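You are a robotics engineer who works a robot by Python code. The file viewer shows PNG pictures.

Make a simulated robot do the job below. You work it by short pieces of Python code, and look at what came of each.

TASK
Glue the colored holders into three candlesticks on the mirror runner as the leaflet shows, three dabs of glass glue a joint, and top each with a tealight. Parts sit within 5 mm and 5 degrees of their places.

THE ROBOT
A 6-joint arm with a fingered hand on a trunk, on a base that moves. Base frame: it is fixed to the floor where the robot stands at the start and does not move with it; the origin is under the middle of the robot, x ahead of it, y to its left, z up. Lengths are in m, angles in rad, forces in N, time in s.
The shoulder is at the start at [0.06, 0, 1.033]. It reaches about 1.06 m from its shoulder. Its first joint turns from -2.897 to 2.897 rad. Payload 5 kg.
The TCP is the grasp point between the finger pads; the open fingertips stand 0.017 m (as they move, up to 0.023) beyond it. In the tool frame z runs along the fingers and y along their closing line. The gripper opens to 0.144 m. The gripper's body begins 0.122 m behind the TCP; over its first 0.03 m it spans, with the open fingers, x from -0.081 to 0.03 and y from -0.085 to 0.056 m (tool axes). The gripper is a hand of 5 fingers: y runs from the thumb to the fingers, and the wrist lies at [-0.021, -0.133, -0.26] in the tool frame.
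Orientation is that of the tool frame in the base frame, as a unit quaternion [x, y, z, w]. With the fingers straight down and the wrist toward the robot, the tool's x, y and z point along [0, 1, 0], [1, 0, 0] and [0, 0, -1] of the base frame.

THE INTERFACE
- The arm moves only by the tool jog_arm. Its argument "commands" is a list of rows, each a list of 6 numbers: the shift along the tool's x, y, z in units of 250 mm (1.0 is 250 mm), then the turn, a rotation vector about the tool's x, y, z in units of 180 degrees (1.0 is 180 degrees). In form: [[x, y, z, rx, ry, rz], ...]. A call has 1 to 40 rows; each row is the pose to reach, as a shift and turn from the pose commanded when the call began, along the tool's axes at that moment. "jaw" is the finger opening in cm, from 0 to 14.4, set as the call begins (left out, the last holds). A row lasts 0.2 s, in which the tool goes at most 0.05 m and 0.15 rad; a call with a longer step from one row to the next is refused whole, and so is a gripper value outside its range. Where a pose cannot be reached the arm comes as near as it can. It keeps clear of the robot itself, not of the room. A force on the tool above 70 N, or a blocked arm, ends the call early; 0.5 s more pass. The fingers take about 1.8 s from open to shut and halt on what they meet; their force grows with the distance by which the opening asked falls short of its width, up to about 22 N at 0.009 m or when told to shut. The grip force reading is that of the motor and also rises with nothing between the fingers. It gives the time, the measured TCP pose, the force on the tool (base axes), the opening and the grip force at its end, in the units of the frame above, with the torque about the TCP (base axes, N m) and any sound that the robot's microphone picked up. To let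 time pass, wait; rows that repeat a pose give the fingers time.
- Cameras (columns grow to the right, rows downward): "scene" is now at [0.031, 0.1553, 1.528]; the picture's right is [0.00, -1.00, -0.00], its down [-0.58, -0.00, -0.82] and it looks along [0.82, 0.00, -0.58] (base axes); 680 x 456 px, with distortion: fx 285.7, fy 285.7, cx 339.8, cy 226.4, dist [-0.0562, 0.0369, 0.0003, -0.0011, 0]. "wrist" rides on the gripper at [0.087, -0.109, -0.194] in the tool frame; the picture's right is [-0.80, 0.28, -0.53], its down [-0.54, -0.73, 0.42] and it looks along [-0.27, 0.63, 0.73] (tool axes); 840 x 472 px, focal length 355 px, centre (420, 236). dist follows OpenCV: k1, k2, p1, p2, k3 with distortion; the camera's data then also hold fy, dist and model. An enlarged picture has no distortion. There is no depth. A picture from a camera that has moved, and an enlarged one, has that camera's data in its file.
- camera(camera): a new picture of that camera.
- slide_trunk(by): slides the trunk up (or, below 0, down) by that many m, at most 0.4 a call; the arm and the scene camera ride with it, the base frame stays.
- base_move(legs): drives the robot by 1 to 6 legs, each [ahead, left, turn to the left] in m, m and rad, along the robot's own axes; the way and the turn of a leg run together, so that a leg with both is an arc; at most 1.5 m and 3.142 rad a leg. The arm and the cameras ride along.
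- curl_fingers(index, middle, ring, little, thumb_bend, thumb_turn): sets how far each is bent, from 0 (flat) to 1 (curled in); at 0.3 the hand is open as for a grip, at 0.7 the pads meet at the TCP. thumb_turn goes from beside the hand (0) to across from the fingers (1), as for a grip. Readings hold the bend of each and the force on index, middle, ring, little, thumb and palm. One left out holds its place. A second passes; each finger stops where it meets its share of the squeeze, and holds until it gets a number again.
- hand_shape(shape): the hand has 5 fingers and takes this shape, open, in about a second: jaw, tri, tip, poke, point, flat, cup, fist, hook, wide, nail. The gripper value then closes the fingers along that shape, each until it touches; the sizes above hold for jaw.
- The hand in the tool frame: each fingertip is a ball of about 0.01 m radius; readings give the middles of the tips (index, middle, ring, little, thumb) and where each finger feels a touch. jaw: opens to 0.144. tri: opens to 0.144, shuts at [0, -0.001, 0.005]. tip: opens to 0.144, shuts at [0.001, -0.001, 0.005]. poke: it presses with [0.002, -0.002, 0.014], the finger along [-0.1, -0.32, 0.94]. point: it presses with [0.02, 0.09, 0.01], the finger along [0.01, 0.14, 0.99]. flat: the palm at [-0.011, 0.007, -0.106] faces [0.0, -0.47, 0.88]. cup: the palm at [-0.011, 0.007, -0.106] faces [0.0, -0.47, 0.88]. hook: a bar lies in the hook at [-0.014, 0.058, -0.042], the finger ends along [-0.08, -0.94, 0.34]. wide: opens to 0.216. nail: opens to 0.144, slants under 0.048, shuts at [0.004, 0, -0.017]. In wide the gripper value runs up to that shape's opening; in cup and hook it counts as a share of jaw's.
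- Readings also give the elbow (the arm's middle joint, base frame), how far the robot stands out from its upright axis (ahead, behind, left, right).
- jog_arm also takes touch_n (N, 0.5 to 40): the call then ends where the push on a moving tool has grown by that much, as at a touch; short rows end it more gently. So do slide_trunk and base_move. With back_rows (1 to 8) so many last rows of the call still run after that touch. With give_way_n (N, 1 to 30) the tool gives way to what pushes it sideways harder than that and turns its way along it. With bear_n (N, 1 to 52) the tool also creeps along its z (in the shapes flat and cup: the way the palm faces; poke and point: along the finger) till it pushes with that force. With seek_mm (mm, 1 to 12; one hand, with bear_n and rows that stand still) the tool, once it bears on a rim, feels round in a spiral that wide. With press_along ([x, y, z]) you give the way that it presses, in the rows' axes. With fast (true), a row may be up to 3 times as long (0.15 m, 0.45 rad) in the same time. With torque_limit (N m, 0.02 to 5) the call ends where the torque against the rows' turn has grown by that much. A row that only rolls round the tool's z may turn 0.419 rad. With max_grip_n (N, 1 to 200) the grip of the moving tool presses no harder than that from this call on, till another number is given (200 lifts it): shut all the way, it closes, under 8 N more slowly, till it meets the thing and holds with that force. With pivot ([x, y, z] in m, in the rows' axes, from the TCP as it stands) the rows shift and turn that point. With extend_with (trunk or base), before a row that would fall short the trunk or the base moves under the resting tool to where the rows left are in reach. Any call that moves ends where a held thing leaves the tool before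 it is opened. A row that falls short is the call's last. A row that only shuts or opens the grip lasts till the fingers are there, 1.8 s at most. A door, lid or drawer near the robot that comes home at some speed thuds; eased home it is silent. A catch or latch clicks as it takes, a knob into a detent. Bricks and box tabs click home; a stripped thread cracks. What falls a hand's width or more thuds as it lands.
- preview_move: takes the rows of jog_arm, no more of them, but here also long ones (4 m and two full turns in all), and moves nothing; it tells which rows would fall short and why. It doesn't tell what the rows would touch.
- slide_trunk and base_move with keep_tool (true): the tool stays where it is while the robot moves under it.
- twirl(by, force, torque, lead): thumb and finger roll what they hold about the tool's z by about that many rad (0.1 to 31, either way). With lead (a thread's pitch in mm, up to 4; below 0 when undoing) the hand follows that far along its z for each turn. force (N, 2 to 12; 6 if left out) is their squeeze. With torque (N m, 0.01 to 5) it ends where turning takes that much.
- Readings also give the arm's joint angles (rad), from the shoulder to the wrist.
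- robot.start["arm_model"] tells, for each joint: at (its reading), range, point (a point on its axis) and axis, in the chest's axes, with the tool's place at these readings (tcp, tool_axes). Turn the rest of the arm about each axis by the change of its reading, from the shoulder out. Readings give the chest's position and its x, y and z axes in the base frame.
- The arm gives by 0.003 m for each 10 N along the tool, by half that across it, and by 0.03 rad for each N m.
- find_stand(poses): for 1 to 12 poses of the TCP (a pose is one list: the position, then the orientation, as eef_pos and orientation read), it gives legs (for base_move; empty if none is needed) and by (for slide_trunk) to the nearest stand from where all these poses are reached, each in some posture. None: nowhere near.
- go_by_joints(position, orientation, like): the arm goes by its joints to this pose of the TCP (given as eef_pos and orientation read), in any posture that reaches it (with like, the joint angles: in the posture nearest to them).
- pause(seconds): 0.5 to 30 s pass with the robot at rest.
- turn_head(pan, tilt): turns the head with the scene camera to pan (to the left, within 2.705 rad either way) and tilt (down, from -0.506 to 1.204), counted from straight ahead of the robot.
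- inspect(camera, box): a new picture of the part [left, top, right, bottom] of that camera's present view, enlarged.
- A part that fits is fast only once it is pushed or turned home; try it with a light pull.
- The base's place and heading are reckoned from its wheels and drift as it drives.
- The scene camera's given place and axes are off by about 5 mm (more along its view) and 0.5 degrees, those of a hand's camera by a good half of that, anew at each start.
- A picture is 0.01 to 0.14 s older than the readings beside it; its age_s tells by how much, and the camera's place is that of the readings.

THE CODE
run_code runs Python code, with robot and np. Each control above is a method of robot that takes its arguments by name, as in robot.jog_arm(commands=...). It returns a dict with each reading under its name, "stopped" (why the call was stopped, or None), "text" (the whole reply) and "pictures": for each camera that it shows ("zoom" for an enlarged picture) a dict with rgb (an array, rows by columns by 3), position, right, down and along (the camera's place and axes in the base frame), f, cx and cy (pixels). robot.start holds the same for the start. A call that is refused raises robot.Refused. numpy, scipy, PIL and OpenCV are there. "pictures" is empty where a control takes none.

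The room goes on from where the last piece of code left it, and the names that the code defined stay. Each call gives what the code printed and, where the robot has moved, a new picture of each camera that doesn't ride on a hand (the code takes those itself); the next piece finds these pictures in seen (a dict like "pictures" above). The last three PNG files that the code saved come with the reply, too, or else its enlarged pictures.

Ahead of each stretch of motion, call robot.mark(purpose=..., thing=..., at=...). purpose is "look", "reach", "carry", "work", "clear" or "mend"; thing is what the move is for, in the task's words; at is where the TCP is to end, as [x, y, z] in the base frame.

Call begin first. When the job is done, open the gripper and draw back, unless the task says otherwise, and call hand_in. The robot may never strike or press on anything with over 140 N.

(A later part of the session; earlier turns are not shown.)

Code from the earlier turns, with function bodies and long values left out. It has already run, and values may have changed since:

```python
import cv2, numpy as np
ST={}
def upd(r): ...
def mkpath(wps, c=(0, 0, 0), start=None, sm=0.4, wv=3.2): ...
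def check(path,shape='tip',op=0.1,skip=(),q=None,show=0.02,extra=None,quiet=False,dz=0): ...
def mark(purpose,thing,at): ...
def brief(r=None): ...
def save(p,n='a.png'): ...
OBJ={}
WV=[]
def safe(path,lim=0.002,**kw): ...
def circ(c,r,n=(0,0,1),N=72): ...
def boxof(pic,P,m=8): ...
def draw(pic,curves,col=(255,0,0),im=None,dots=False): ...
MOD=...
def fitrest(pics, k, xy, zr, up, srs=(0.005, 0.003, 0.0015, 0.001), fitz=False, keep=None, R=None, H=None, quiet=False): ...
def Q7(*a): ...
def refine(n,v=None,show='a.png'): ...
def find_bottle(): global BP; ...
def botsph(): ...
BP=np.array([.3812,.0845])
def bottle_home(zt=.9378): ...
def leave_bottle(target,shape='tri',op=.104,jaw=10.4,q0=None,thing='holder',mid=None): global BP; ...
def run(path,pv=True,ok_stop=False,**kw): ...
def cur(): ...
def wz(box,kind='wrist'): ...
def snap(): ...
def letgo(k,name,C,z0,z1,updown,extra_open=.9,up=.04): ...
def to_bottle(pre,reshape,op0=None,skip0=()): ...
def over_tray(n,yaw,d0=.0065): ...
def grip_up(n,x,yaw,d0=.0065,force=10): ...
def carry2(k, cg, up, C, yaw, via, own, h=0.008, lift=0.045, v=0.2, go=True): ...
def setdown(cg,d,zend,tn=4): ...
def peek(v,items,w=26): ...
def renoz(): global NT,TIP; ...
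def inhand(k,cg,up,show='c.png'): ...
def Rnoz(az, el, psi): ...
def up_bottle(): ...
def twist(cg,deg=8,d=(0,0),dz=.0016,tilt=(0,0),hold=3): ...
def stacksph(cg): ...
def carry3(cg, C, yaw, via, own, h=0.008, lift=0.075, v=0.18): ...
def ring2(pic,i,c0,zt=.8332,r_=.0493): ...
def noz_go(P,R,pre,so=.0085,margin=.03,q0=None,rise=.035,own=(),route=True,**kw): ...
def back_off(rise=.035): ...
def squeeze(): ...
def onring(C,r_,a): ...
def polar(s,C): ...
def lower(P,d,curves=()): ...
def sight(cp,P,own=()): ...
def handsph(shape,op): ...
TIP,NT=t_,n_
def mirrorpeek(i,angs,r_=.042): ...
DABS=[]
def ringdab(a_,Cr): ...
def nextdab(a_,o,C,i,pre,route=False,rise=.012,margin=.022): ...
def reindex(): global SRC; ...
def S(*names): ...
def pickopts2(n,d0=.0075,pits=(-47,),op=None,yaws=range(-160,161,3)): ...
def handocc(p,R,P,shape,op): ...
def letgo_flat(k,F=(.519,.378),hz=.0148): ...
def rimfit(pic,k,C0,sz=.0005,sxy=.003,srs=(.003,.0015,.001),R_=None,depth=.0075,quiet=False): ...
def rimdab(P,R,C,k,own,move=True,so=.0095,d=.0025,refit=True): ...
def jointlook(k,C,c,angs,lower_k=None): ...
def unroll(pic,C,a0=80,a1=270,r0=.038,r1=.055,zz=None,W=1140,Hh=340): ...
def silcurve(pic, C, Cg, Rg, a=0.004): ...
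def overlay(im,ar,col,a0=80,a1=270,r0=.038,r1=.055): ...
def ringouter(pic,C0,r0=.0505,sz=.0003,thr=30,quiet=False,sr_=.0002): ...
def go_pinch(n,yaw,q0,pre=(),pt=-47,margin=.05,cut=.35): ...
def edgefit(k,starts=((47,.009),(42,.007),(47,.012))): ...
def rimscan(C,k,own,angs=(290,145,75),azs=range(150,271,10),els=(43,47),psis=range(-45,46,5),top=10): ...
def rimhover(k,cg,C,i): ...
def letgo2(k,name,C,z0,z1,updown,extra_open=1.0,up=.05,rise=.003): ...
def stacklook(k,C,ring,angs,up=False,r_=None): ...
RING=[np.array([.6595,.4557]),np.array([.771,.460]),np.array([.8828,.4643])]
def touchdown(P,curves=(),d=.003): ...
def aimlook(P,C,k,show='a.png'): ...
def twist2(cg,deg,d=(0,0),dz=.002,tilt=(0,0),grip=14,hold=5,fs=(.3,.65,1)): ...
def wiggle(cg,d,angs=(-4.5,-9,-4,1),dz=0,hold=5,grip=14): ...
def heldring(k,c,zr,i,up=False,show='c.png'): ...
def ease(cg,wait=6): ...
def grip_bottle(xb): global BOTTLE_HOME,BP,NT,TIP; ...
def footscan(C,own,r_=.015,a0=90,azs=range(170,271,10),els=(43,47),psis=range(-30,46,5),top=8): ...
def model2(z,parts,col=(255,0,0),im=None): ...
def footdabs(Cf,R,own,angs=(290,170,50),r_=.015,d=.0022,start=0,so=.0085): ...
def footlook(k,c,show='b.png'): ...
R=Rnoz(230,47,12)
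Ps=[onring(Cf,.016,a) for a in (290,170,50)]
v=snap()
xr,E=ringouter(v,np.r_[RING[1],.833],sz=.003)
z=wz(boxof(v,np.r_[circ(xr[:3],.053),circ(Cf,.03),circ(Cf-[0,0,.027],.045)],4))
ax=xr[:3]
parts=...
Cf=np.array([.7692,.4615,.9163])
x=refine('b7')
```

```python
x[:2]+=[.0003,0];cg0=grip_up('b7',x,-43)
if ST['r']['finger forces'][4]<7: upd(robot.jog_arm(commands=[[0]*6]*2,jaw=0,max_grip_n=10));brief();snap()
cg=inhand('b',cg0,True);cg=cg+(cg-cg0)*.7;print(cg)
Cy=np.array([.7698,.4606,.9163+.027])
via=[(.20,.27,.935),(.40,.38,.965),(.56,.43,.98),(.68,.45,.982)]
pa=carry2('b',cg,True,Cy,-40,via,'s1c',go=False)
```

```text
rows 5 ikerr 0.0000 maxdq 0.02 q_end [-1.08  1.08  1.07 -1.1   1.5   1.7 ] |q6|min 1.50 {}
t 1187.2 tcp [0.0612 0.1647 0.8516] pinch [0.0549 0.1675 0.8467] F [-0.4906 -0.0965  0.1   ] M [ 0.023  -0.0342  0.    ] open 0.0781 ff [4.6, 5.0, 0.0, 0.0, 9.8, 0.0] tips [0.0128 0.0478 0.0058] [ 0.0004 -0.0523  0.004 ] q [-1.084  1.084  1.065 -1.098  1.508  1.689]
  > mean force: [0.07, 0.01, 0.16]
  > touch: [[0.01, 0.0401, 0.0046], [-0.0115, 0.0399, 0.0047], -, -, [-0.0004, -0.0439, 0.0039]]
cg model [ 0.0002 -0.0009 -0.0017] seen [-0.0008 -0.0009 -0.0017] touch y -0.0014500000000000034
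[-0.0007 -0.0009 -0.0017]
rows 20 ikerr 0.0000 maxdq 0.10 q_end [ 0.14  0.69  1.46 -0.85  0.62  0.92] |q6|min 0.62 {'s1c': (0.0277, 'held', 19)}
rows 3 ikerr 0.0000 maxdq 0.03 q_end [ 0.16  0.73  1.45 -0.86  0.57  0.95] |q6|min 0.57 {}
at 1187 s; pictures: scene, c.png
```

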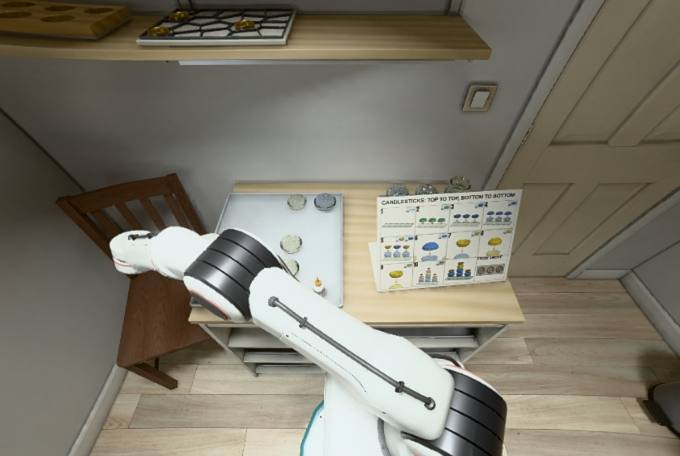

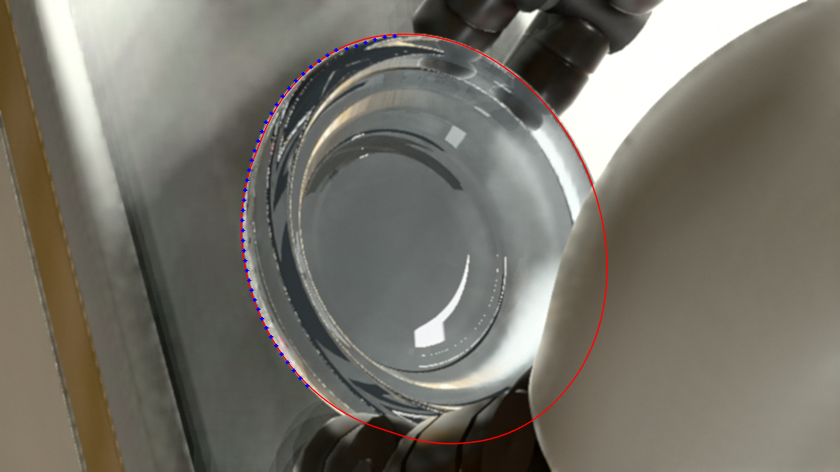

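```python
lib='''
def heldring(k,c,zr,i,up=False,show='c.png',srs=(.0015,.001,.0007)):
    v=WV[-1];z2=wz(boxof(v,np.r_[circ(np.r_[RING[i],.833],.056),circ(c,.046)],6));xr,E=ringouter(v,np.r_[RING[i],.833],quiet=True)
    xh,im=fitrest([z2],k,c[:2],zr,up,srs=srs,H=.027);print('holder-ring mm: seen',((xh-xr[:3])*1000).round(1),'model',((c-xr[:3])*1000).round(1),'ring',xr[:2],len(E));save(draw(z2,[circ(xr[:3],.0505)],col=(255,255,0),im=im[0]),show);return xh,xr
'''
open('/workdir/lib77.py','w').write(lib);exec(lib)
Cy[:2]=[.770,.4602];carry2('b',cg,True,Cy,-40,via,'s1c');brief()
v=snap();p,R=cur();c=p+R@cg;print('held by model',c,'since',ST['r']['time']-DABS[0])
xh,xr=heldring('b',c,c[2],1,up=True,show='a.png')
```

```text
rows 20 ikerr 0.0000 maxdq 0.10 q_end [ 0.14  0.69  1.46 -0.85  0.62  0.92] |q6|min 0.62 {'s1c': (0.0277, 'held', 19)}
rows 3 ikerr 0.0000 maxdq 0.03 q_end [ 0.17  0.73  1.45 -0.86  0.57  0.95] |q6|min 0.57 {}
t 1193.7 tcp [0.7699 0.4603 0.9486] pinch [0.7633 0.4625 0.9436] F [ 0.3046 -0.4089 -2.3   ] M [ 0.006   0.0216 -0.03  ] open 0.078 ff [4.6, 5.3, 0.1, 0.1, 10.1, 0.0] tips [0.0125 0.0472 0.0059] [ 0.0004 -0.0523  0.004 ] q [ 0.159  0.721  1.459 -0.876  0.576  0.967]
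  > touch: [[0.0109, 0.0401, 0.0051], [-0.0116, 0.0401, 0.0052], -, -, [-0.0024, -0.0441, 0.0035]]
held by model [0.7695 0.4598 0.9501] since 36.799999999999955
rest [0.769  0.4589 0.9501] n [45] rms 0.46
holder-ring mm: seen [ -2.8  -0.1 117.1] model [ -2.2   0.8 117.1] ring [0.7717 0.4591] 53
at 1194 s; pictures: scene, a.png
```

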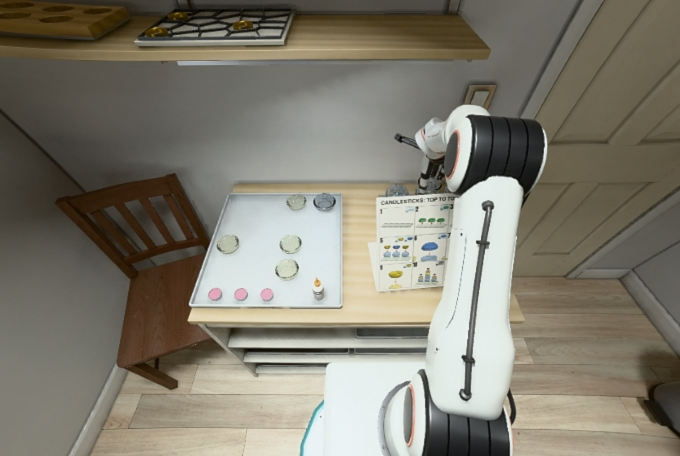

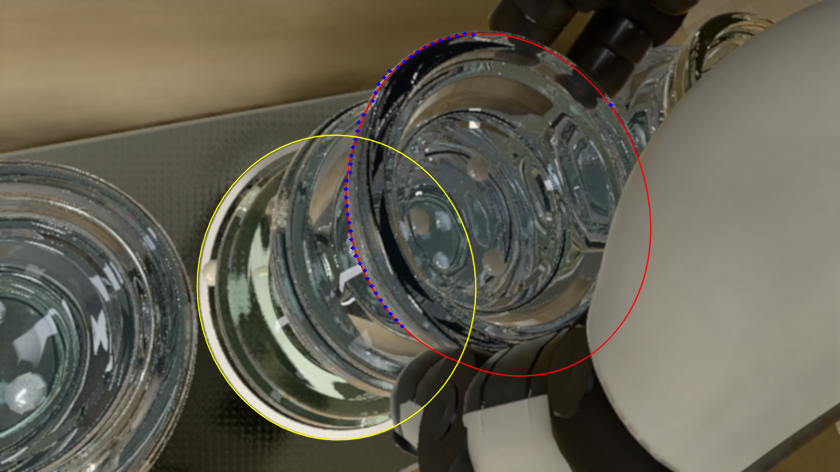

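```python
c,v=setdown(cg,[.0013,.0002],.9433,tn=5)
z=footlook('b',c);xh,xr=heldring('b',c,c[2],1,up=True,show='a.png')
```

```text
t 1195.1 tcp [0.7687 0.4611 0.9404] pinch [0.7621 0.4633 0.9354] F [ 0.0591 -1.1298  3.    ] M [-0.029   0.0126  0.02  ] open 0.0776 ff [4.4, 4.6, 0.1, 0.0, 9.6, 0.0] tips [0.0125 0.0472 0.0059] [ 0.0004 -0.0523  0.004 ] q [ 0.161  0.735  1.461 -0.89   0.56   0.99 ]
  > touch: [[0.0111, 0.0394, 0.0036], [-0.0108, 0.0395, 0.0037], -, -, [-0.0015, -0.0448, 0.0041]]
held by model [0.769  0.4601 0.9415] since first dab 38.2
rest [0.7684 0.4593 0.9415] n [44] rms 0.62
holder-ring mm: seen [ -1.4  -0.3 108.5] model [ -0.7   0.5 108.5] ring [0.7698 0.4596] 52
at 1195 s; pictures: scene, b.png, a.png
```

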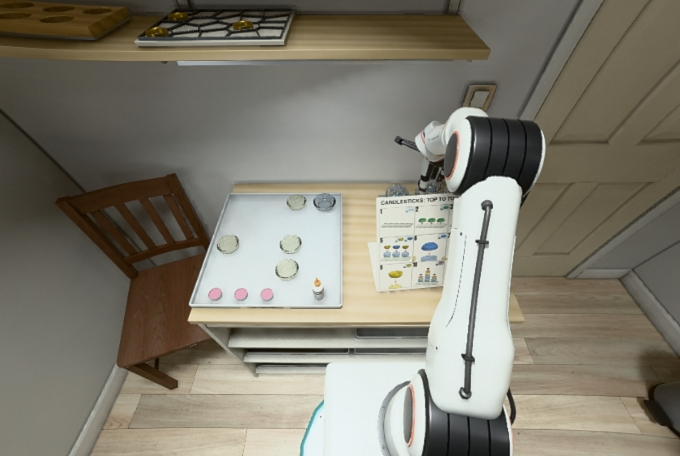

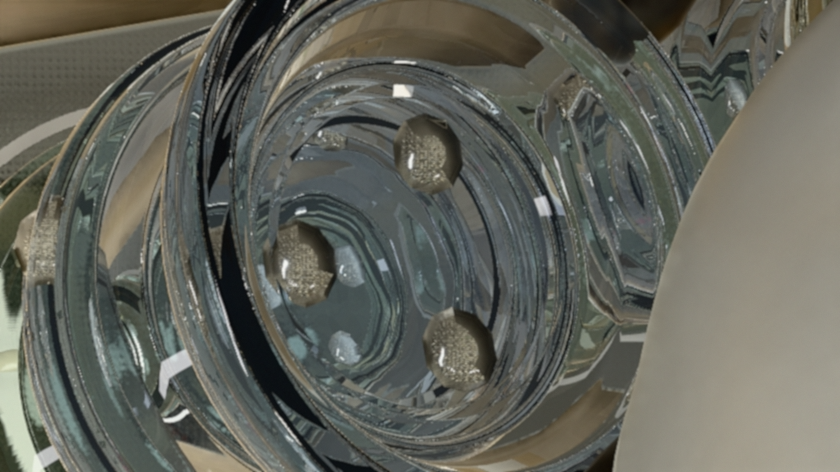

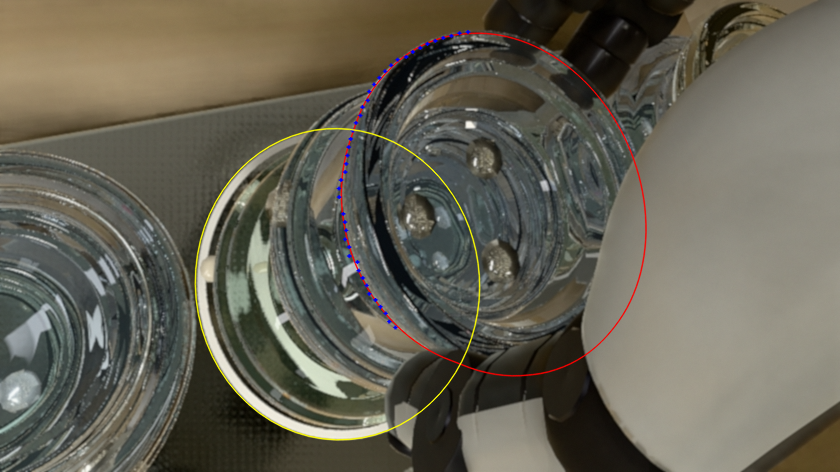

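```python
upd(robot.jog_arm(commands=[[0]*6]*3,jaw=0,max_grip_n=4));print(ST['r']['finger forces'])
pre=letgo('b','s1d',[.7698,.460],.9163,.9435,1,extra_open=1.1,up=.042)
run(mkpath(pre),pv=False);brief()
v=snap();c=np.array([.7692,.4598,.9428]);z=footlook('b',c);xh,xr=heldring('b',c,c[2],1,up=True,show='a.png',srs=(.003,.0015,.001))
```

```text
[2.9, 2.5, 0.1, 0.0, 4.9, 0.1]
open 0.0989 [0.0, 0.0, 0.0, 0.0, 0.0, 0.0]
t 1200.2 tcp [0.7699 0.4622 0.9799] pinch [0.7655 0.4658 0.9751] F [-0.7731 -0.1112  0.    ] M [-0.0074  0.0067  0.03  ] open 0.0989 ff [0.0, 0.1, 0.0, 0.0, 0.1, 0.0] tips [0.0113 0.0593 0.0055] [ 0.0001 -0.0595  0.0041] q [ 0.161  0.674  1.457 -0.836  0.609  0.902]
rest [0.7687 0.46   0.9429] n [87] rms 0.75
holder-ring mm: seen [ -1.8  -0.1 109.8] model [ -1.2  -0.3 109.7] ring [0.7704 0.4601] 63
at 1200 s; pictures: scene, b.png, a.png
```

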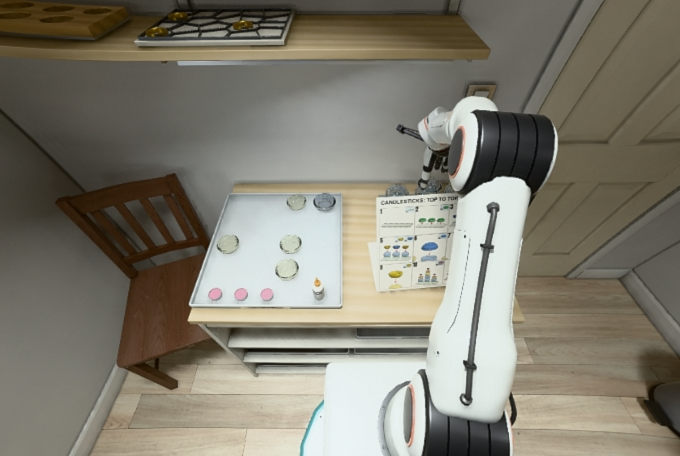

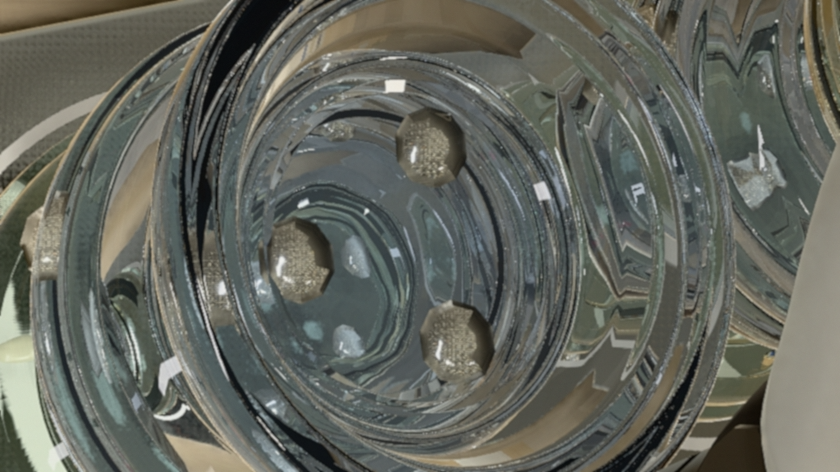

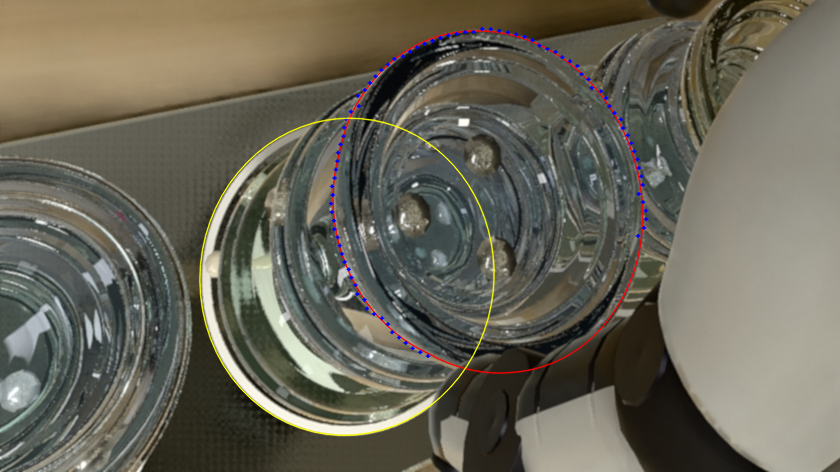

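```python
OBJ['s1d'][:2]=[.7693,.460]
p0,R0=cur();to_bottle([(p0+[-.012,-.004,.008],R0,.12)],False);brief()
xb,im=find_bottle();save(im,'b.png');assert np.linalg.norm(xb[:2]-BP)<.005
im=grip_bottle(xb);save(im,'a.png')
Cf=np.array([.6582,.458,.9163]);res=footscan(Cf,('s0c',),a0=50,top=10,azs=range(190,261,10),psis=range(-20,36,5))
```

```text
rows 24 ikerr 0.0000 maxdq 0.11 q_end [-0.44  0.75  1.51 -1.19  0.41 -1.14] |q6|min 0.35 {}
rows 23 ikerr 0.0000 maxdq 0.17 q_end [-1.39  0.86  2.09 -1.37  1.68 -2.46] |q6|min 0.42 {}
t 1211.6 tcp [0.3722 0.0264 0.9046] pinch [0.3732 0.0332 0.9085] F [-0.4906 -0.0965  0.5   ] M [-0.0074  0.0067 -0.02  ] open 0.065 ff [0.0, 0.0, 0.0, 0.0, 0.0, 0.0] tips [0.0122 0.0432 0.0061] [ 0.     -0.0437  0.0039] q [-1.386  0.859  2.093 -1.374  1.679 -2.457]
bottle [0.3804 0.0866 0.9378] shift mm [-1.   1.4] 80
off in tool mm [ 0.8  0.9 -0.6]
t 1215.6 tcp [0.3813 0.0815 0.8682] pinch [0.3776 0.0899 0.8716] F [-1.1372  0.0822  1.1   ] M [-0.0223  0.0201  0.01  ] open 0.0226 ff [4.4, 1.3, 0.1, 0.1, 6.1, 0.0] tips [0.0123 0.0187 0.0068] [-0.0005 -0.0289  0.0049] q [-1.25   0.962  2.025 -1.489  1.627 -2.417]
  > mean force: [-0.18, 0.04, 0.33]
  > touch: [[0.0121, 0.0107, 0.0055], [-0.0129, 0.0121, 0.0064], -, -, [0.0, -0.0196, 0.0037]]
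nozzle tip [ 0.066  -0.0052 -0.0213] e 21.0 side -1.2 n 78 rms 0.35 world [0.3761 0.0866 0.9377]
   ((0.0213, 230, 47, 10, 18, 220, [-0.2, 1.0, 1.3, -1.8, 1.0, 0.0]), 0.033)
   ((0.0211, 220, 47, 10, 18, 210, [-0.2, 1.1, 1.1, -1.7, 1.2, -0.1]), 0.033)
   ((0.0211, 220, 47, 5, 18, 215, [-0.2, 1.0, 1.2, -1.8, 1.1, 0.0]), 0.033)
   ((0.0211, 220, 47, 0, 18, 219, [-0.2, 0.9, 1.4, -1.9, 1.0, 0.2]), 0.033)
   ((0.0208, 220, 47, 15, 17, 205, [-0.2, 1.2, 0.9, -1.7, 1.3, -0.3]), 0.033)
   ((0.0206, 230, 43, 5, 22, 225, [-0.2, 0.9, 1.4, -1.8, 0.8, 0.1]), 0.034)
   ((0.02, 230, 47, 15, 17, 215, [-0.2, 1.0, 1.2, -1.8, 1.1, -0.1]), 0.033)
   ((0.0193, 230, 43, 10, 22, 220, [-0.2, 1.0, 1.3, -1.7, 0.9, -0.1]), 0.034)
   ((0.019, 220, 47, -5, 18, 224, [-0.2, 0.9, 1.5, -2.0, 0.9, 0.4]), 0.033)
   ((0.0189, 230, 47, 20, 16, 211, [-0.2, 1.1, 1.1, -1.7, 1.2, -0.3]), 0.033)
at 1216 s; pictures: scene, b.png, a.png
```

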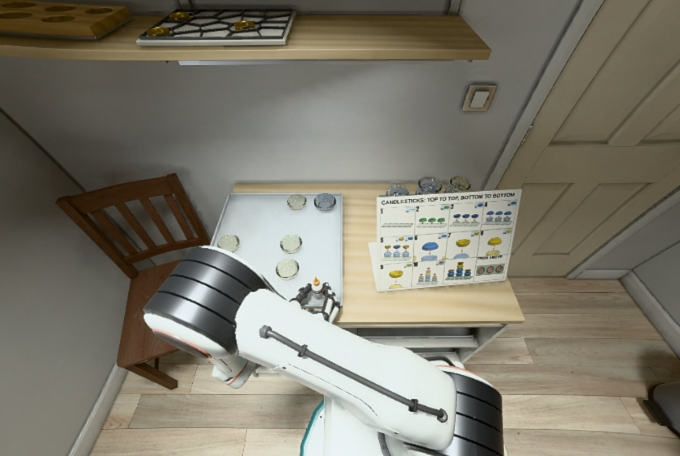

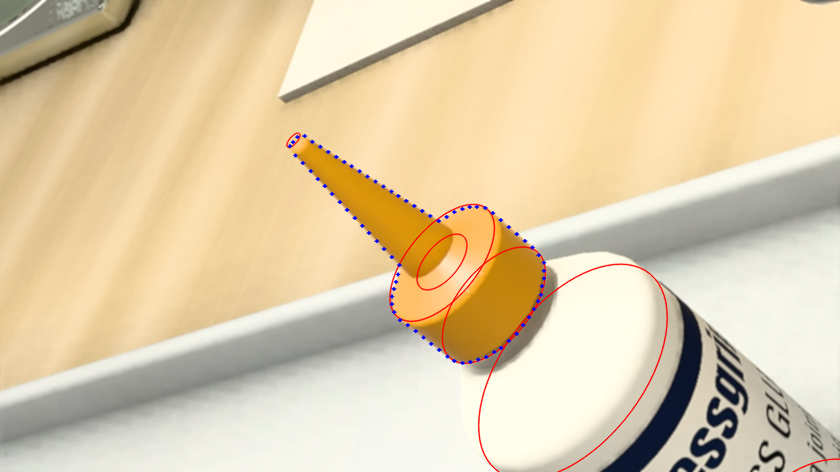

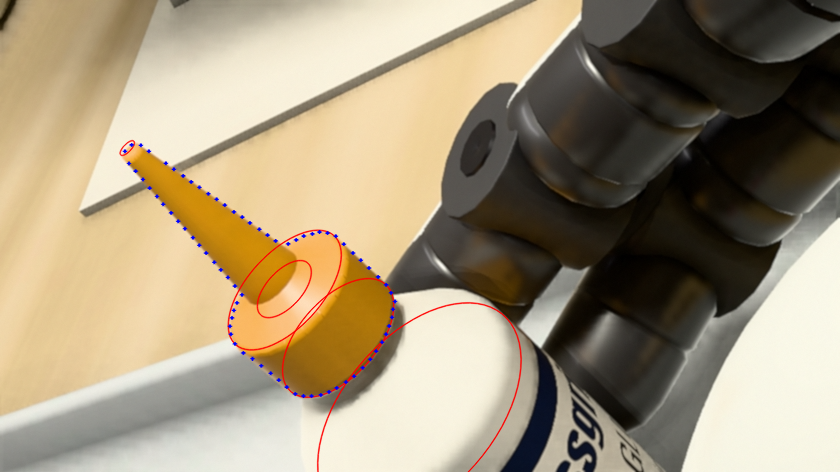

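```python
R=Rnoz(228,47,9);Ps=[onring(Cf,.015,a) for a in (290,170,50)]
mark('carry','glass glue bottle',Ps[0]-R@(TIP+NT*.01))
noz_go(Ps[0],R,pre=up_bottle(),margin=.04,rise=.045,own=('s0c',),so=.0105,jaw=0,max_grip_n=3.4);brief()
v=snap();renoz();xr,E=ringouter(v,np.r_[RING[0],.833],sz=.003)
z=wz(boxof(v,np.r_[circ(xr[:3],.053),circ(Cf,.03),circ(Cf-[0,0,.027],.045)],4));ax=xr[:3]
parts=[('g',ax+[-.001,.001,0],-1,.0293),('b',np.r_[ax[:2]+[-.0017,.0029],ax[2]+.0563],1,.027),('b',np.r_[ax[:2]+[-.0014,.0027],ax[2]+.0563],-1,.027)]
save(draw(z,[circ(ax,.0505),circ(Cf,.0243)],im=model2(z,parts),col=(255,255,0)),'a.png')
save(peek(v,[('%d'%a_,onring(np.array([.658,.4587,.8892]),.041,a_)) for a_ in (305,148)]+[('m260',onring(ax,.043,260))],w=16),'b.png')
```

```text
rows 30 ikerr 0.0000 maxdq 0.16 q_end [-0.2   0.92  1.4  -1.85  1.01  0.09] |q6|min 1.01 {}
t 1222.7 tcp [0.6961 0.4862 0.974 ] pinch [0.7022 0.479  0.9693] F [ 0.186   0.5054 -0.7   ] M [ 0.023  -0.0342  0.03  ] open 0.0225 ff [4.3, 1.2, 0.0, 0.0, 5.2, 0.1] tips [0.0123 0.0187 0.0068] [ 0.0013 -0.0294  0.0052] q [-0.199  0.913  1.405 -1.847  1.016  0.082]
  > touch: [[0.0112, 0.0108, 0.0053], [-0.0124, 0.0125, 0.0064], -, -, [0.0014, -0.0193, 0.0037]]
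nozzle tip [ 0.0662 -0.0049 -0.0207] e 20.1 side -0.8 n 80 rms 0.31 world [0.6693 0.4484 0.9226]
ring outer [0.6582 0.4574 0.8332 0.0505] n 69 rms 0.23
at 1223 s; pictures: scene, a.png, b.png
```

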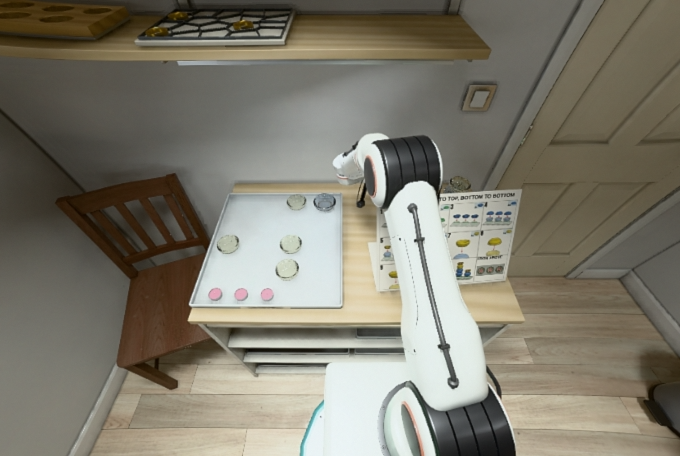

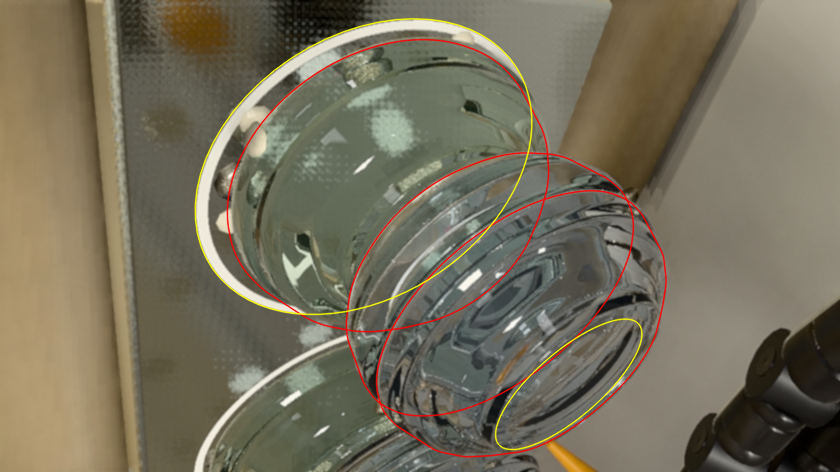

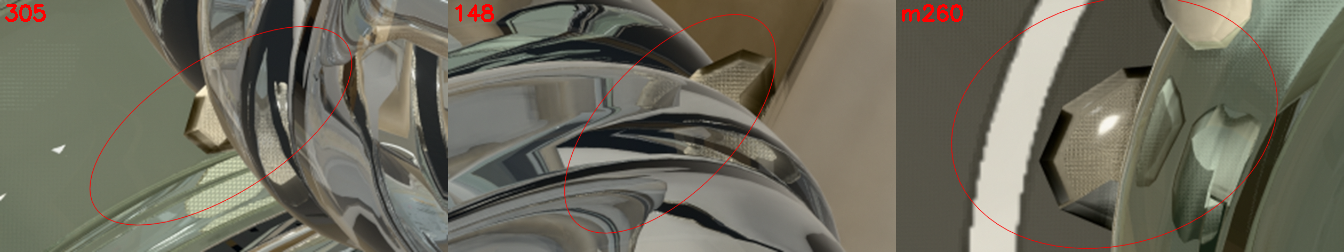

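```python
lib='''
GLO=4
def standoff(P,R,first=False,so=.012,own=(),lift=.011):
    p0,R0=cur();tp=p0+R0@TIP;n=R@NT;A=P-n*so
    w=[] if first else [(tp-R0@NT*.006+[0,0,lift-.004],R0,.05)]
    pa=mkpath(w+[(A,R,.08,.6)],TIP,sm=.2);safe(pa+[(P-R@TIP,R)],shape='tri',op=.03,extra=botsph()[1:],skip=('mirror',)+tuple(own),quiet=True)
    run(pa,pv=not first,**({} if first else dict(jaw=0,max_grip_n=GLO)))
'''
open('/workdir/lib78.py','w').write(lib);exec(lib);GLO=3.5
Cf=np.array([.6574,.4592,.9162]);DABS.clear();mark('work','glass glue on blue holder',cur()[0])
print(footdabs(Cf,R,('s0c',),r_=.0145,d=.0024))
```

```text
nozzle tip [ 0.0659 -0.0061 -0.0213] e 20.0 side -1.7 n 80 rms 0.33 world [0.67   0.4462 0.9246]
  off axis mm [-3.3  4.5 -1.2]
t 1225.3 tip-P [1.8 1.1 2.1] F [-0.2, -0.27, -0.5]
  dab seen, area 4683 off mm [3.8 2.4 0. ]
  r 14.2 angle -52
nozzle tip [ 0.0657 -0.0062 -0.0228] e 21.1 side -1.7 n 80 rms 0.32 world [0.6465 0.4651 0.9214]
  off axis mm [-0.1  0.2 -0.1]
t 1228.4 tip-P [0.6 2.8 1.8] F [-0.16, -0.1, -0.42]
  dab seen, area 5072 off mm [-1.   0.9  0. ]
  r 15.6 angle 167
nozzle tip [ 0.0655 -0.0064 -0.0225] e 20.7 side -1.9 n 80 rms 0.33 world [0.6703 0.475  0.9234]
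  off axis mm [ 0.6  0.1 -0.4]
t 1231.5 tip-P [-0.   0.9  0.8] F [-0.24, 0.5, -0.95]
  dab seen, area 4611 off mm [ 0.  -0.3  0. ]
  r 14.3 angle 49
(2, array([0.6668, 0.47  , 0.9162]))
at 1232 s; pictures: scene, a.png
```

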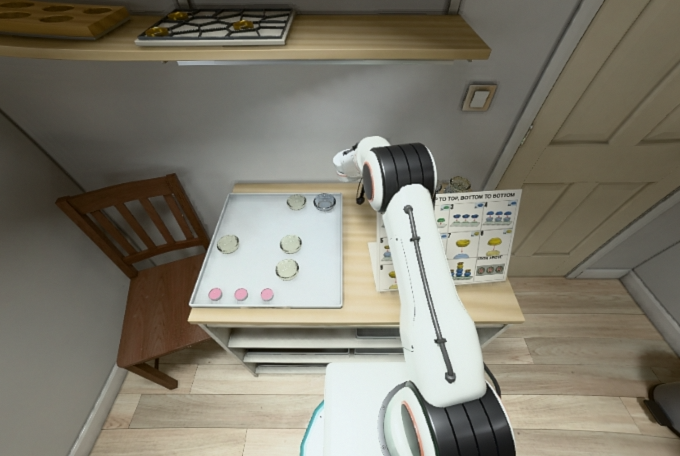

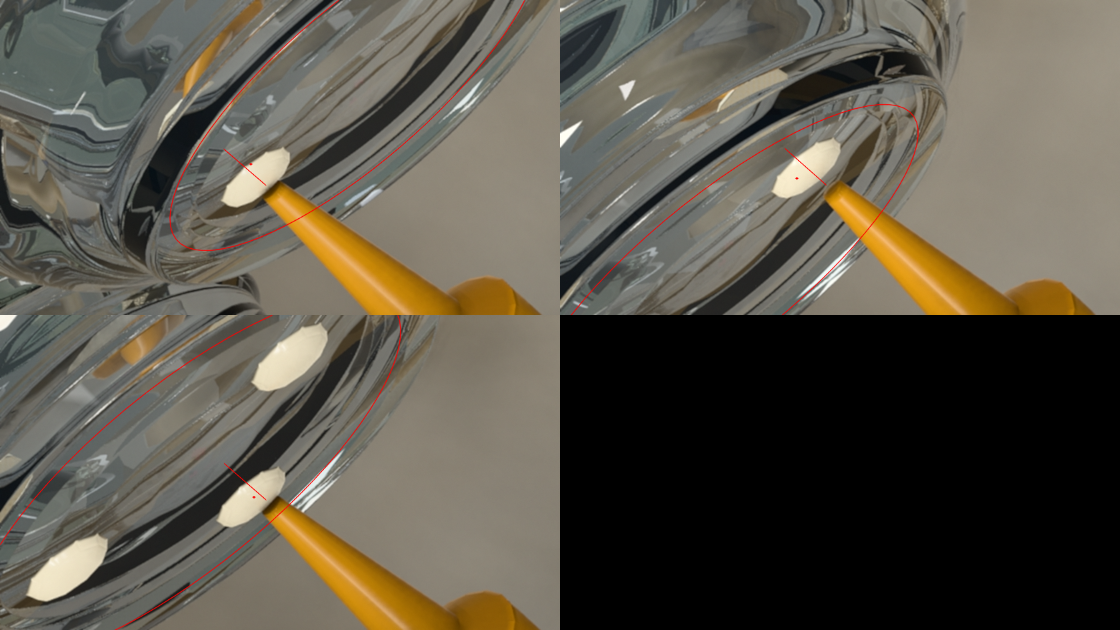

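```python
lib=SRC['bottle_home'][1].replace('max_grip_n=4','max_grip_n=GLO');open('/workdir/lib79.py','w').write(lib);exec(lib)
bottle_home()
leave_bottle(over_tray('y4',-44),op=.0868,jaw=8.7,thing='yellow holder');brief()
x=refine('y4');print('since',ST['r']['time']-DABS[0])
assert np.linalg.norm(x[:2]-MOD['pos']['y4'])<.005
x[:2]+=[.0005,0];cg0=grip_up('y4',x,-44)
if ST['r']['finger forces'][4]<7: upd(robot.jog_arm(commands=[[0]*6]*2,jaw=0,max_grip_n=10));brief();snap()
cg=inhand('y',cg0,True);cg=cg+(cg-cg0)*.7;print(cg)
Cy=np.array([.6585,.4572,.9163+.027]);via=[(.42,.35,.94),(.55,.42,.975)]
pa=carry2('y',cg,True,Cy,-40,via,'s0c',go=False)
```

```text
stop: stopped in row 3: the force on the tool changed by as much a
bottle tip [0.3812 0.0846 0.9378] t 1239.1
rows 45 ikerr 0.0000 maxdq 0.17 q_end [-0.76  0.74  1.61 -1.14  1.12  1.78] |q6|min 1.12 {'trayrim': (0.0191, 'mtip', 0)}
t 1251.9 tcp [0.2728 0.2658 0.8892] pinch [0.2676 0.2693 0.8838] F [0.1786 0.6466 0.3   ] M [ 0.0349  0.0089 -0.01  ] open 0.0846 ff [0.1, 0.0, 0.0, 0.0, 0.1, 0.1] tips [0.0125 0.0525 0.0064] [-0.0002 -0.0548  0.0043] q [-0.759  0.733  1.614 -1.141  1.121  1.782]
rest [0.2756 0.264  0.8546] n [86] rms 0.43
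shift mm [ 1.1 -1.7  0.8]
since 26.600000000000136
rows 5 ikerr 0.0000 maxdq 0.02 q_end [-0.76  0.8   1.61 -1.16  1.07  1.86] |q6|min 1.07 {}
t 1255.0 tcp [0.278  0.2639 0.8532] pinch [0.2727 0.2676 0.8484] F [ 0.966 -0.87  -0.1  ] M [-0.0134 -0.0149  0.01  ] open 0.0682 ff [5.1, 4.2, 0.1, 0.0, 9.1, 0.1] tips [0.0131 0.0434 0.0056] [-0.0003 -0.0456  0.004 ] q [-0.757  0.792  1.62  -1.161  1.075  1.859]
  > mean force: [0.28, -0.02, 0.01]
  > touch: [[0.0102, 0.0368, 0.0058], [-0.0095, 0.0361, 0.0046], -, -, [-0.001, -0.0369, 0.0042]]
cg model [ 0.001  -0.0008 -0.0008] seen [ 0.0015 -0.0001 -0.0008] touch y 0.00027499999999999747
[ 0.0014 -0.0002 -0.0008]
rows 12 ikerr 0.0000 maxdq 0.09 q_end [-0.03  0.65  1.52 -0.98  0.7   1.15] |q6|min 0.70 {'s0c': (0.0273, 'held', 11)}
rows 3 ikerr 0.0000 maxdq 0.02 q_end [-0.01  0.69  1.52 -1.    0.66  1.17] |q6|min 0.66 {'s1d': (0.0197, 'mtip', 2)}
at 1255 s; pictures: scene, a.png, c.png
```

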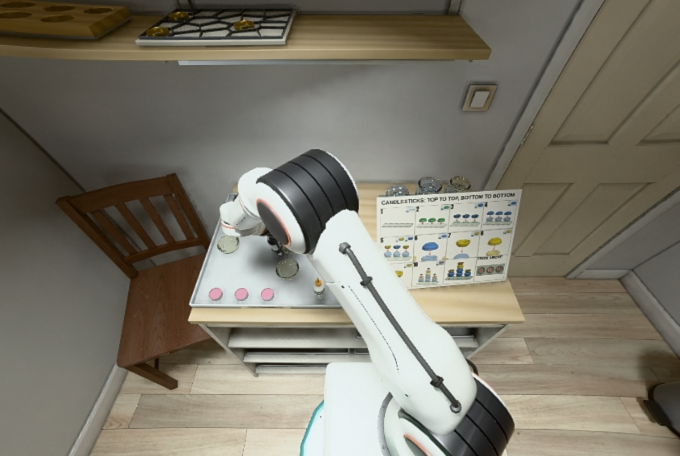

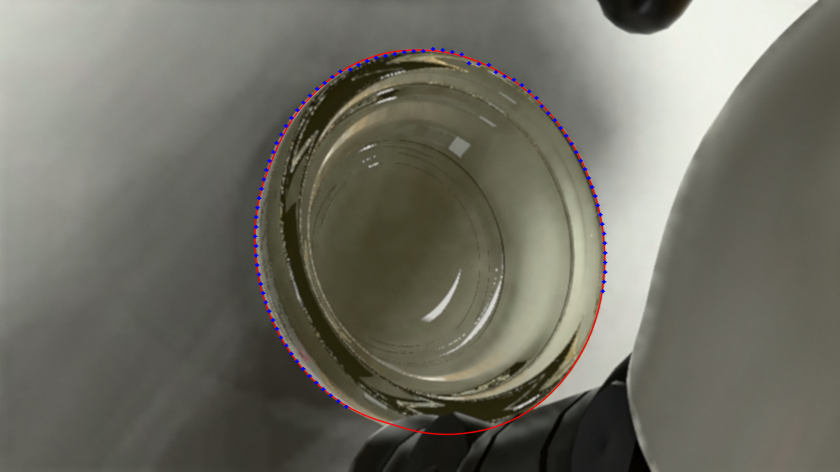

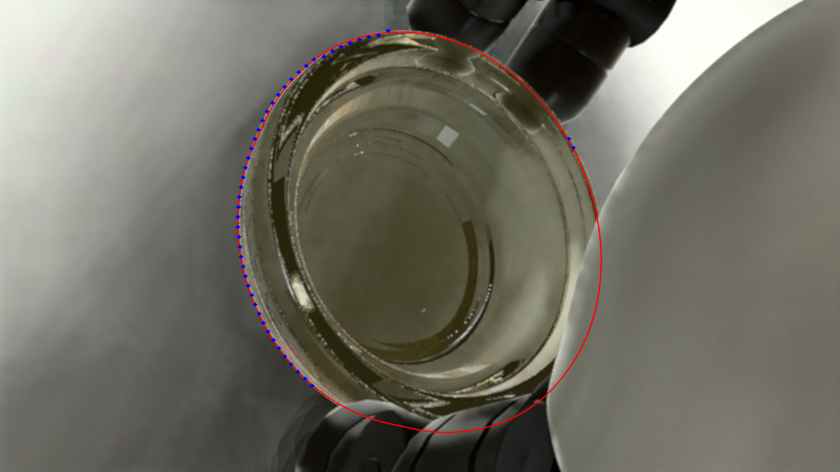

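```python
carry2('y',cg,True,Cy,-40,via,'s0c');brief()
v=snap();p,R=cur();c=p+R@cg;print('held by model',c,'since',ST['r']['time']-DABS[0])
xh,xr=heldring('y',c,c[2],0,up=True,show='a.png')
```

```text
rows 12 ikerr 0.0000 maxdq 0.09 q_end [-0.03  0.65  1.52 -0.98  0.7   1.15] |q6|min 0.70 {'s0c': (0.0273, 'held', 11)}
rows 3 ikerr 0.0000 maxdq 0.02 q_end [-0.01  0.69  1.52 -1.    0.66  1.17] |q6|min 0.66 {'s1d': (0.0197, 'mtip', 2)}
t 1259.2 tcp [0.6591 0.4567 0.9493] pinch [0.6541 0.4596 0.9441] F [-0.2898  0.1265 -1.3   ] M [-0.0022  0.0424  0.03  ] open 0.0682 ff [5.0, 3.7, 0.0, 0.1, 9.2, 0.1] tips [0.0113 0.0439 0.0063] [ 0.     -0.0461  0.0042] q [-0.016  0.688  1.515 -0.998  0.667  1.176]
  > touch: [[0.0099, 0.0365, 0.0054], [-0.0103, 0.0359, 0.0054], -, -, [0.0004, -0.0384, 0.0041]]
held by model [0.658  0.4581 0.9507] since 33.90000000000009
rest [0.6566 0.4578 0.9507] n [44] rms 0.63
holder-ring mm: seen [ -2.2   2.  117.6] model [ -0.9   2.2 117.6] ring [0.6589 0.4559] 57
at 1259 s; pictures: scene, a.png
```

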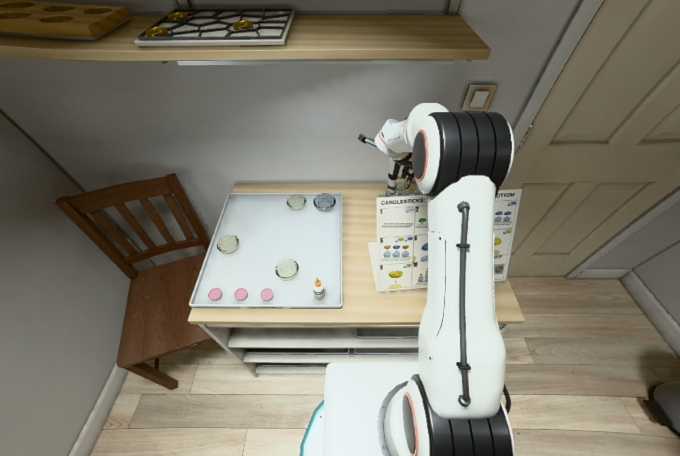

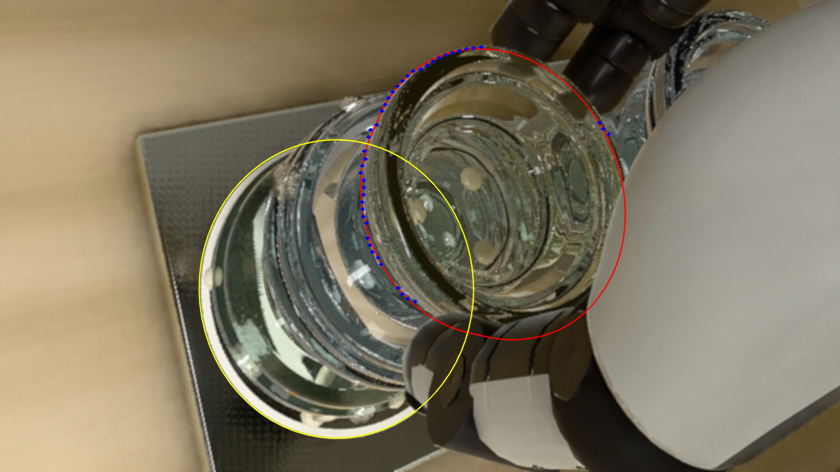

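```python
c,v=setdown(cg,[.0006,-.0011],.943,tn=5)
z=footlook('y',c);xh,xr=heldring('y',c,c[2],0,up=True,show='a.png')
```

```text
stop: stopped in row 5: the force on the tool changed by as much a
t 1260.8 tcp [0.6616 0.4567 0.9423] pinch [0.6564 0.4596 0.9367] F [ 0.9291 -0.1638  1.1   ] M [-0.0238  0.0483 -0.03  ] open 0.0675 ff [5.2, 4.3, 0.0, 0.0, 9.2, 0.0] tips [0.0113 0.0439 0.0063] [ 0.0003 -0.0463  0.005 ] q [-0.016  0.698  1.518 -1.007  0.656  1.194]
  > touch: [[0.0104, 0.0364, 0.0063], [-0.0111, 0.0355, 0.0056], -, -, [-0.0009, -0.0377, 0.005]]
  > stopped in row 5: the force on the tool changed by as much as was asked; the commanded pose now lies on the row's line, as far along as the tool got
held by model [0.6599 0.4579 0.9431] since first dab 35.5
rest [0.6599 0.4577 0.9431] n [45] rms 0.59
holder-ring mm: seen [  0.2   1.3 110.1] model [  0.2   1.5 110.1] ring [0.6597 0.4564] 57
at 1261 s; pictures: scene, b.png, a.png
```

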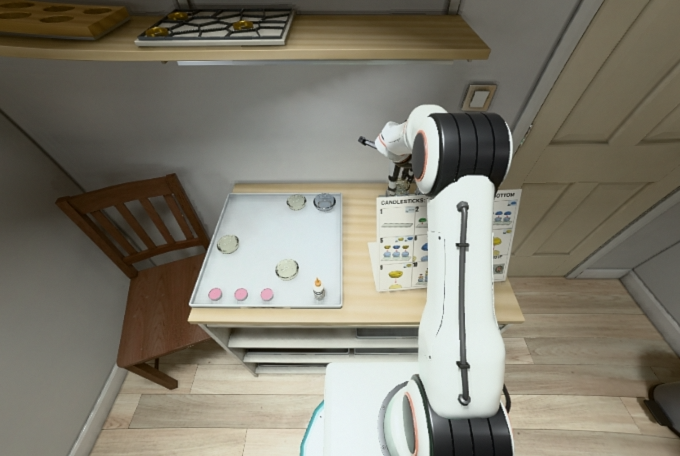

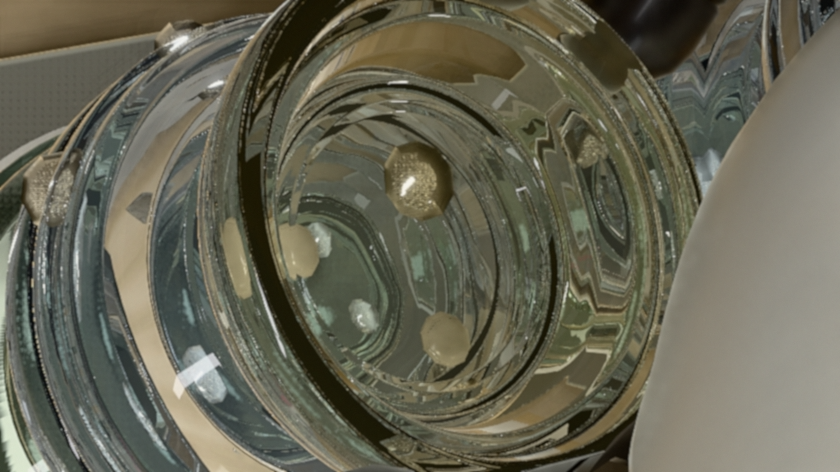

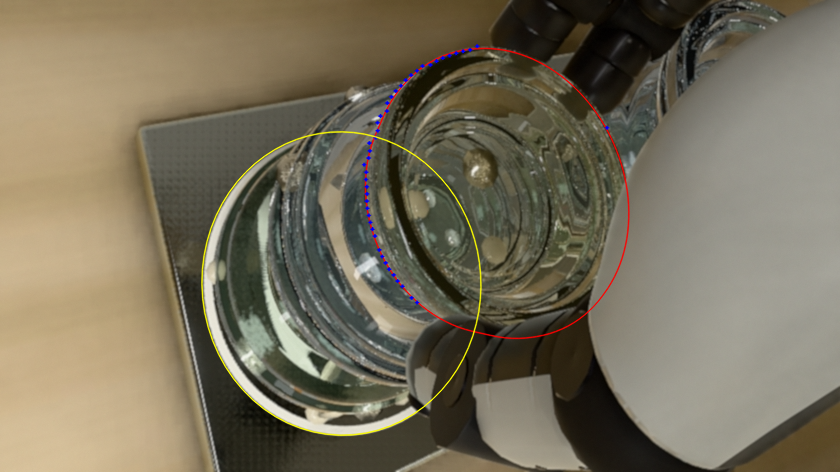

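```python
mark('work','yellow holder',cur()[0])
c=twist2(cg,8,(-.0003,-.0003),dz=.002,tilt=(.4,-.33),grip=10,fs=(.4,.8,1))
z=footlook('y',c);xh,xr=heldring('y',c,.9431,0,up=True,show='a.png',srs=(.002,.001,.0007))
```

```text
t 1262.5 tcp [0.6618 0.4559 0.9419] pinch [0.6566 0.4578 0.9368] F [-0.7878  0.1712  3.    ] M [-0.0572  0.0112 -0.07  ] open 0.0682 ff [5.0, 5.1, 0.0, 0.0, 9.7, 0.1] tips [0.0113 0.0439 0.0063] [-0.0007 -0.0464  0.0038] q [ 0.01   0.677  1.559 -0.955  0.527  1.087]
  > mean force: [0.02, -0.17, 2.08]
  > touch: [[0.0101, 0.0365, 0.0047], [-0.011, 0.0365, 0.0043], -, -, [-0.0012, -0.0393, 0.005]]
held by model [0.6596 0.4569 0.9419] since 37.2
rest [0.6585 0.4556 0.9431] n [41] rms 0.65
holder-ring mm: seen [ -0.8   0.3 110.1] model [  0.2   1.6 108.9] ring [0.6594 0.4553] 58
at 1263 s; pictures: scene, b.png, a.png
```

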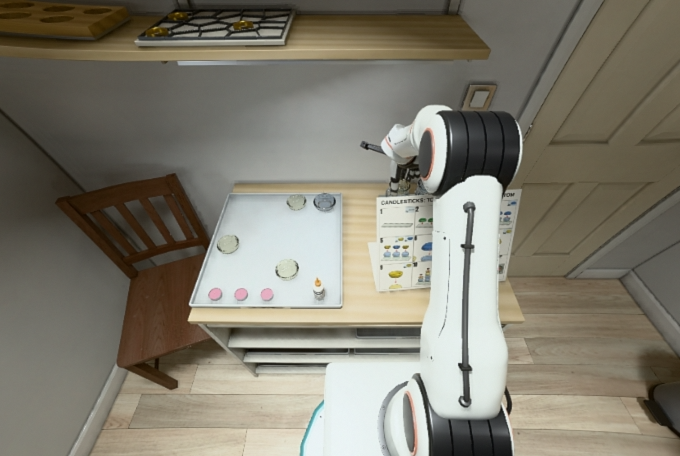

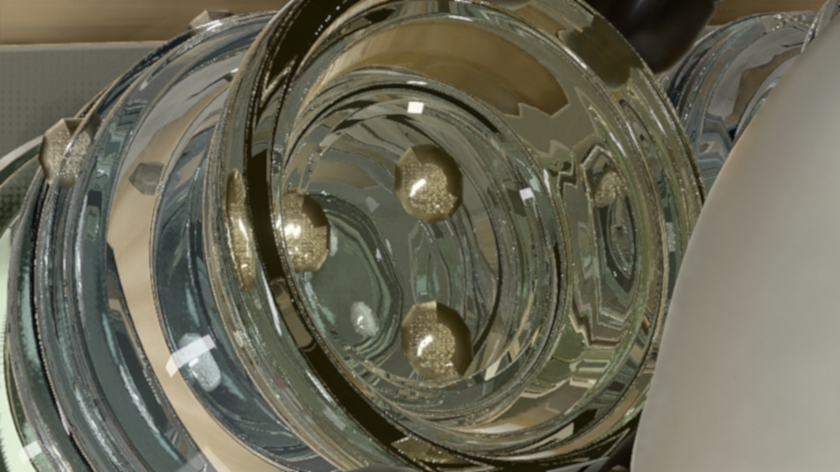

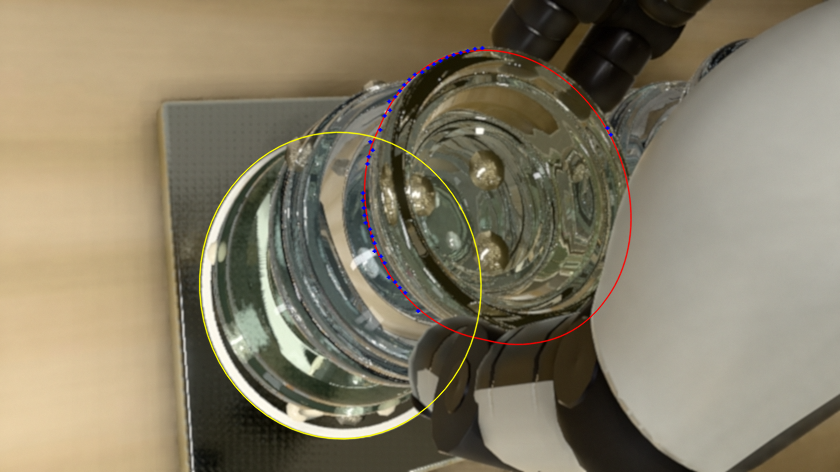

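```python
upd(robot.jog_arm(commands=[[0]*6]*4,jaw=0,max_grip_n=4));print(ST['r']['finger forces'])
pre=letgo('y','s0d',[.659,.4565],.9163,.944,1,extra_open=1.1,up=.042)
run(mkpath(pre),pv=False);brief()
v=snap();c=np.array([.659,.4565,.9433]);z=footlook('y',c);xh,xr=heldring('y',c,c[2],0,up=True,show='a.png',srs=(.003,.0015,.001))
```

```text
[2.2, 2.4, 0.1, 0.0, 4.7, 0.0]
open 0.0869 [0.0, 0.0, 0.0, 0.0, 0.0, 0.0]
t 1267.2 tcp [0.6598 0.456  0.9834] pinch [0.6548 0.459  0.9783] F [-0.4758 -0.3789  0.6   ] M [0.0208 0.0082 0.01  ] open 0.087 ff [0.1, 0.0, 0.1, 0.0, 0.0, 0.1] tips [0.0116 0.0542 0.0063] [ 0.0001 -0.0545  0.004 ] q [ 0.01   0.611  1.552 -0.876  0.586  0.963]
rest [0.6587 0.4566 0.9434] n [88] rms 0.66
holder-ring mm: seen [  0.6   0.6 110.3] model [  0.9   0.5 110.2] ring [0.6581 0.456 ] 61
at 1267 s; pictures: scene, b.png, a.png
```

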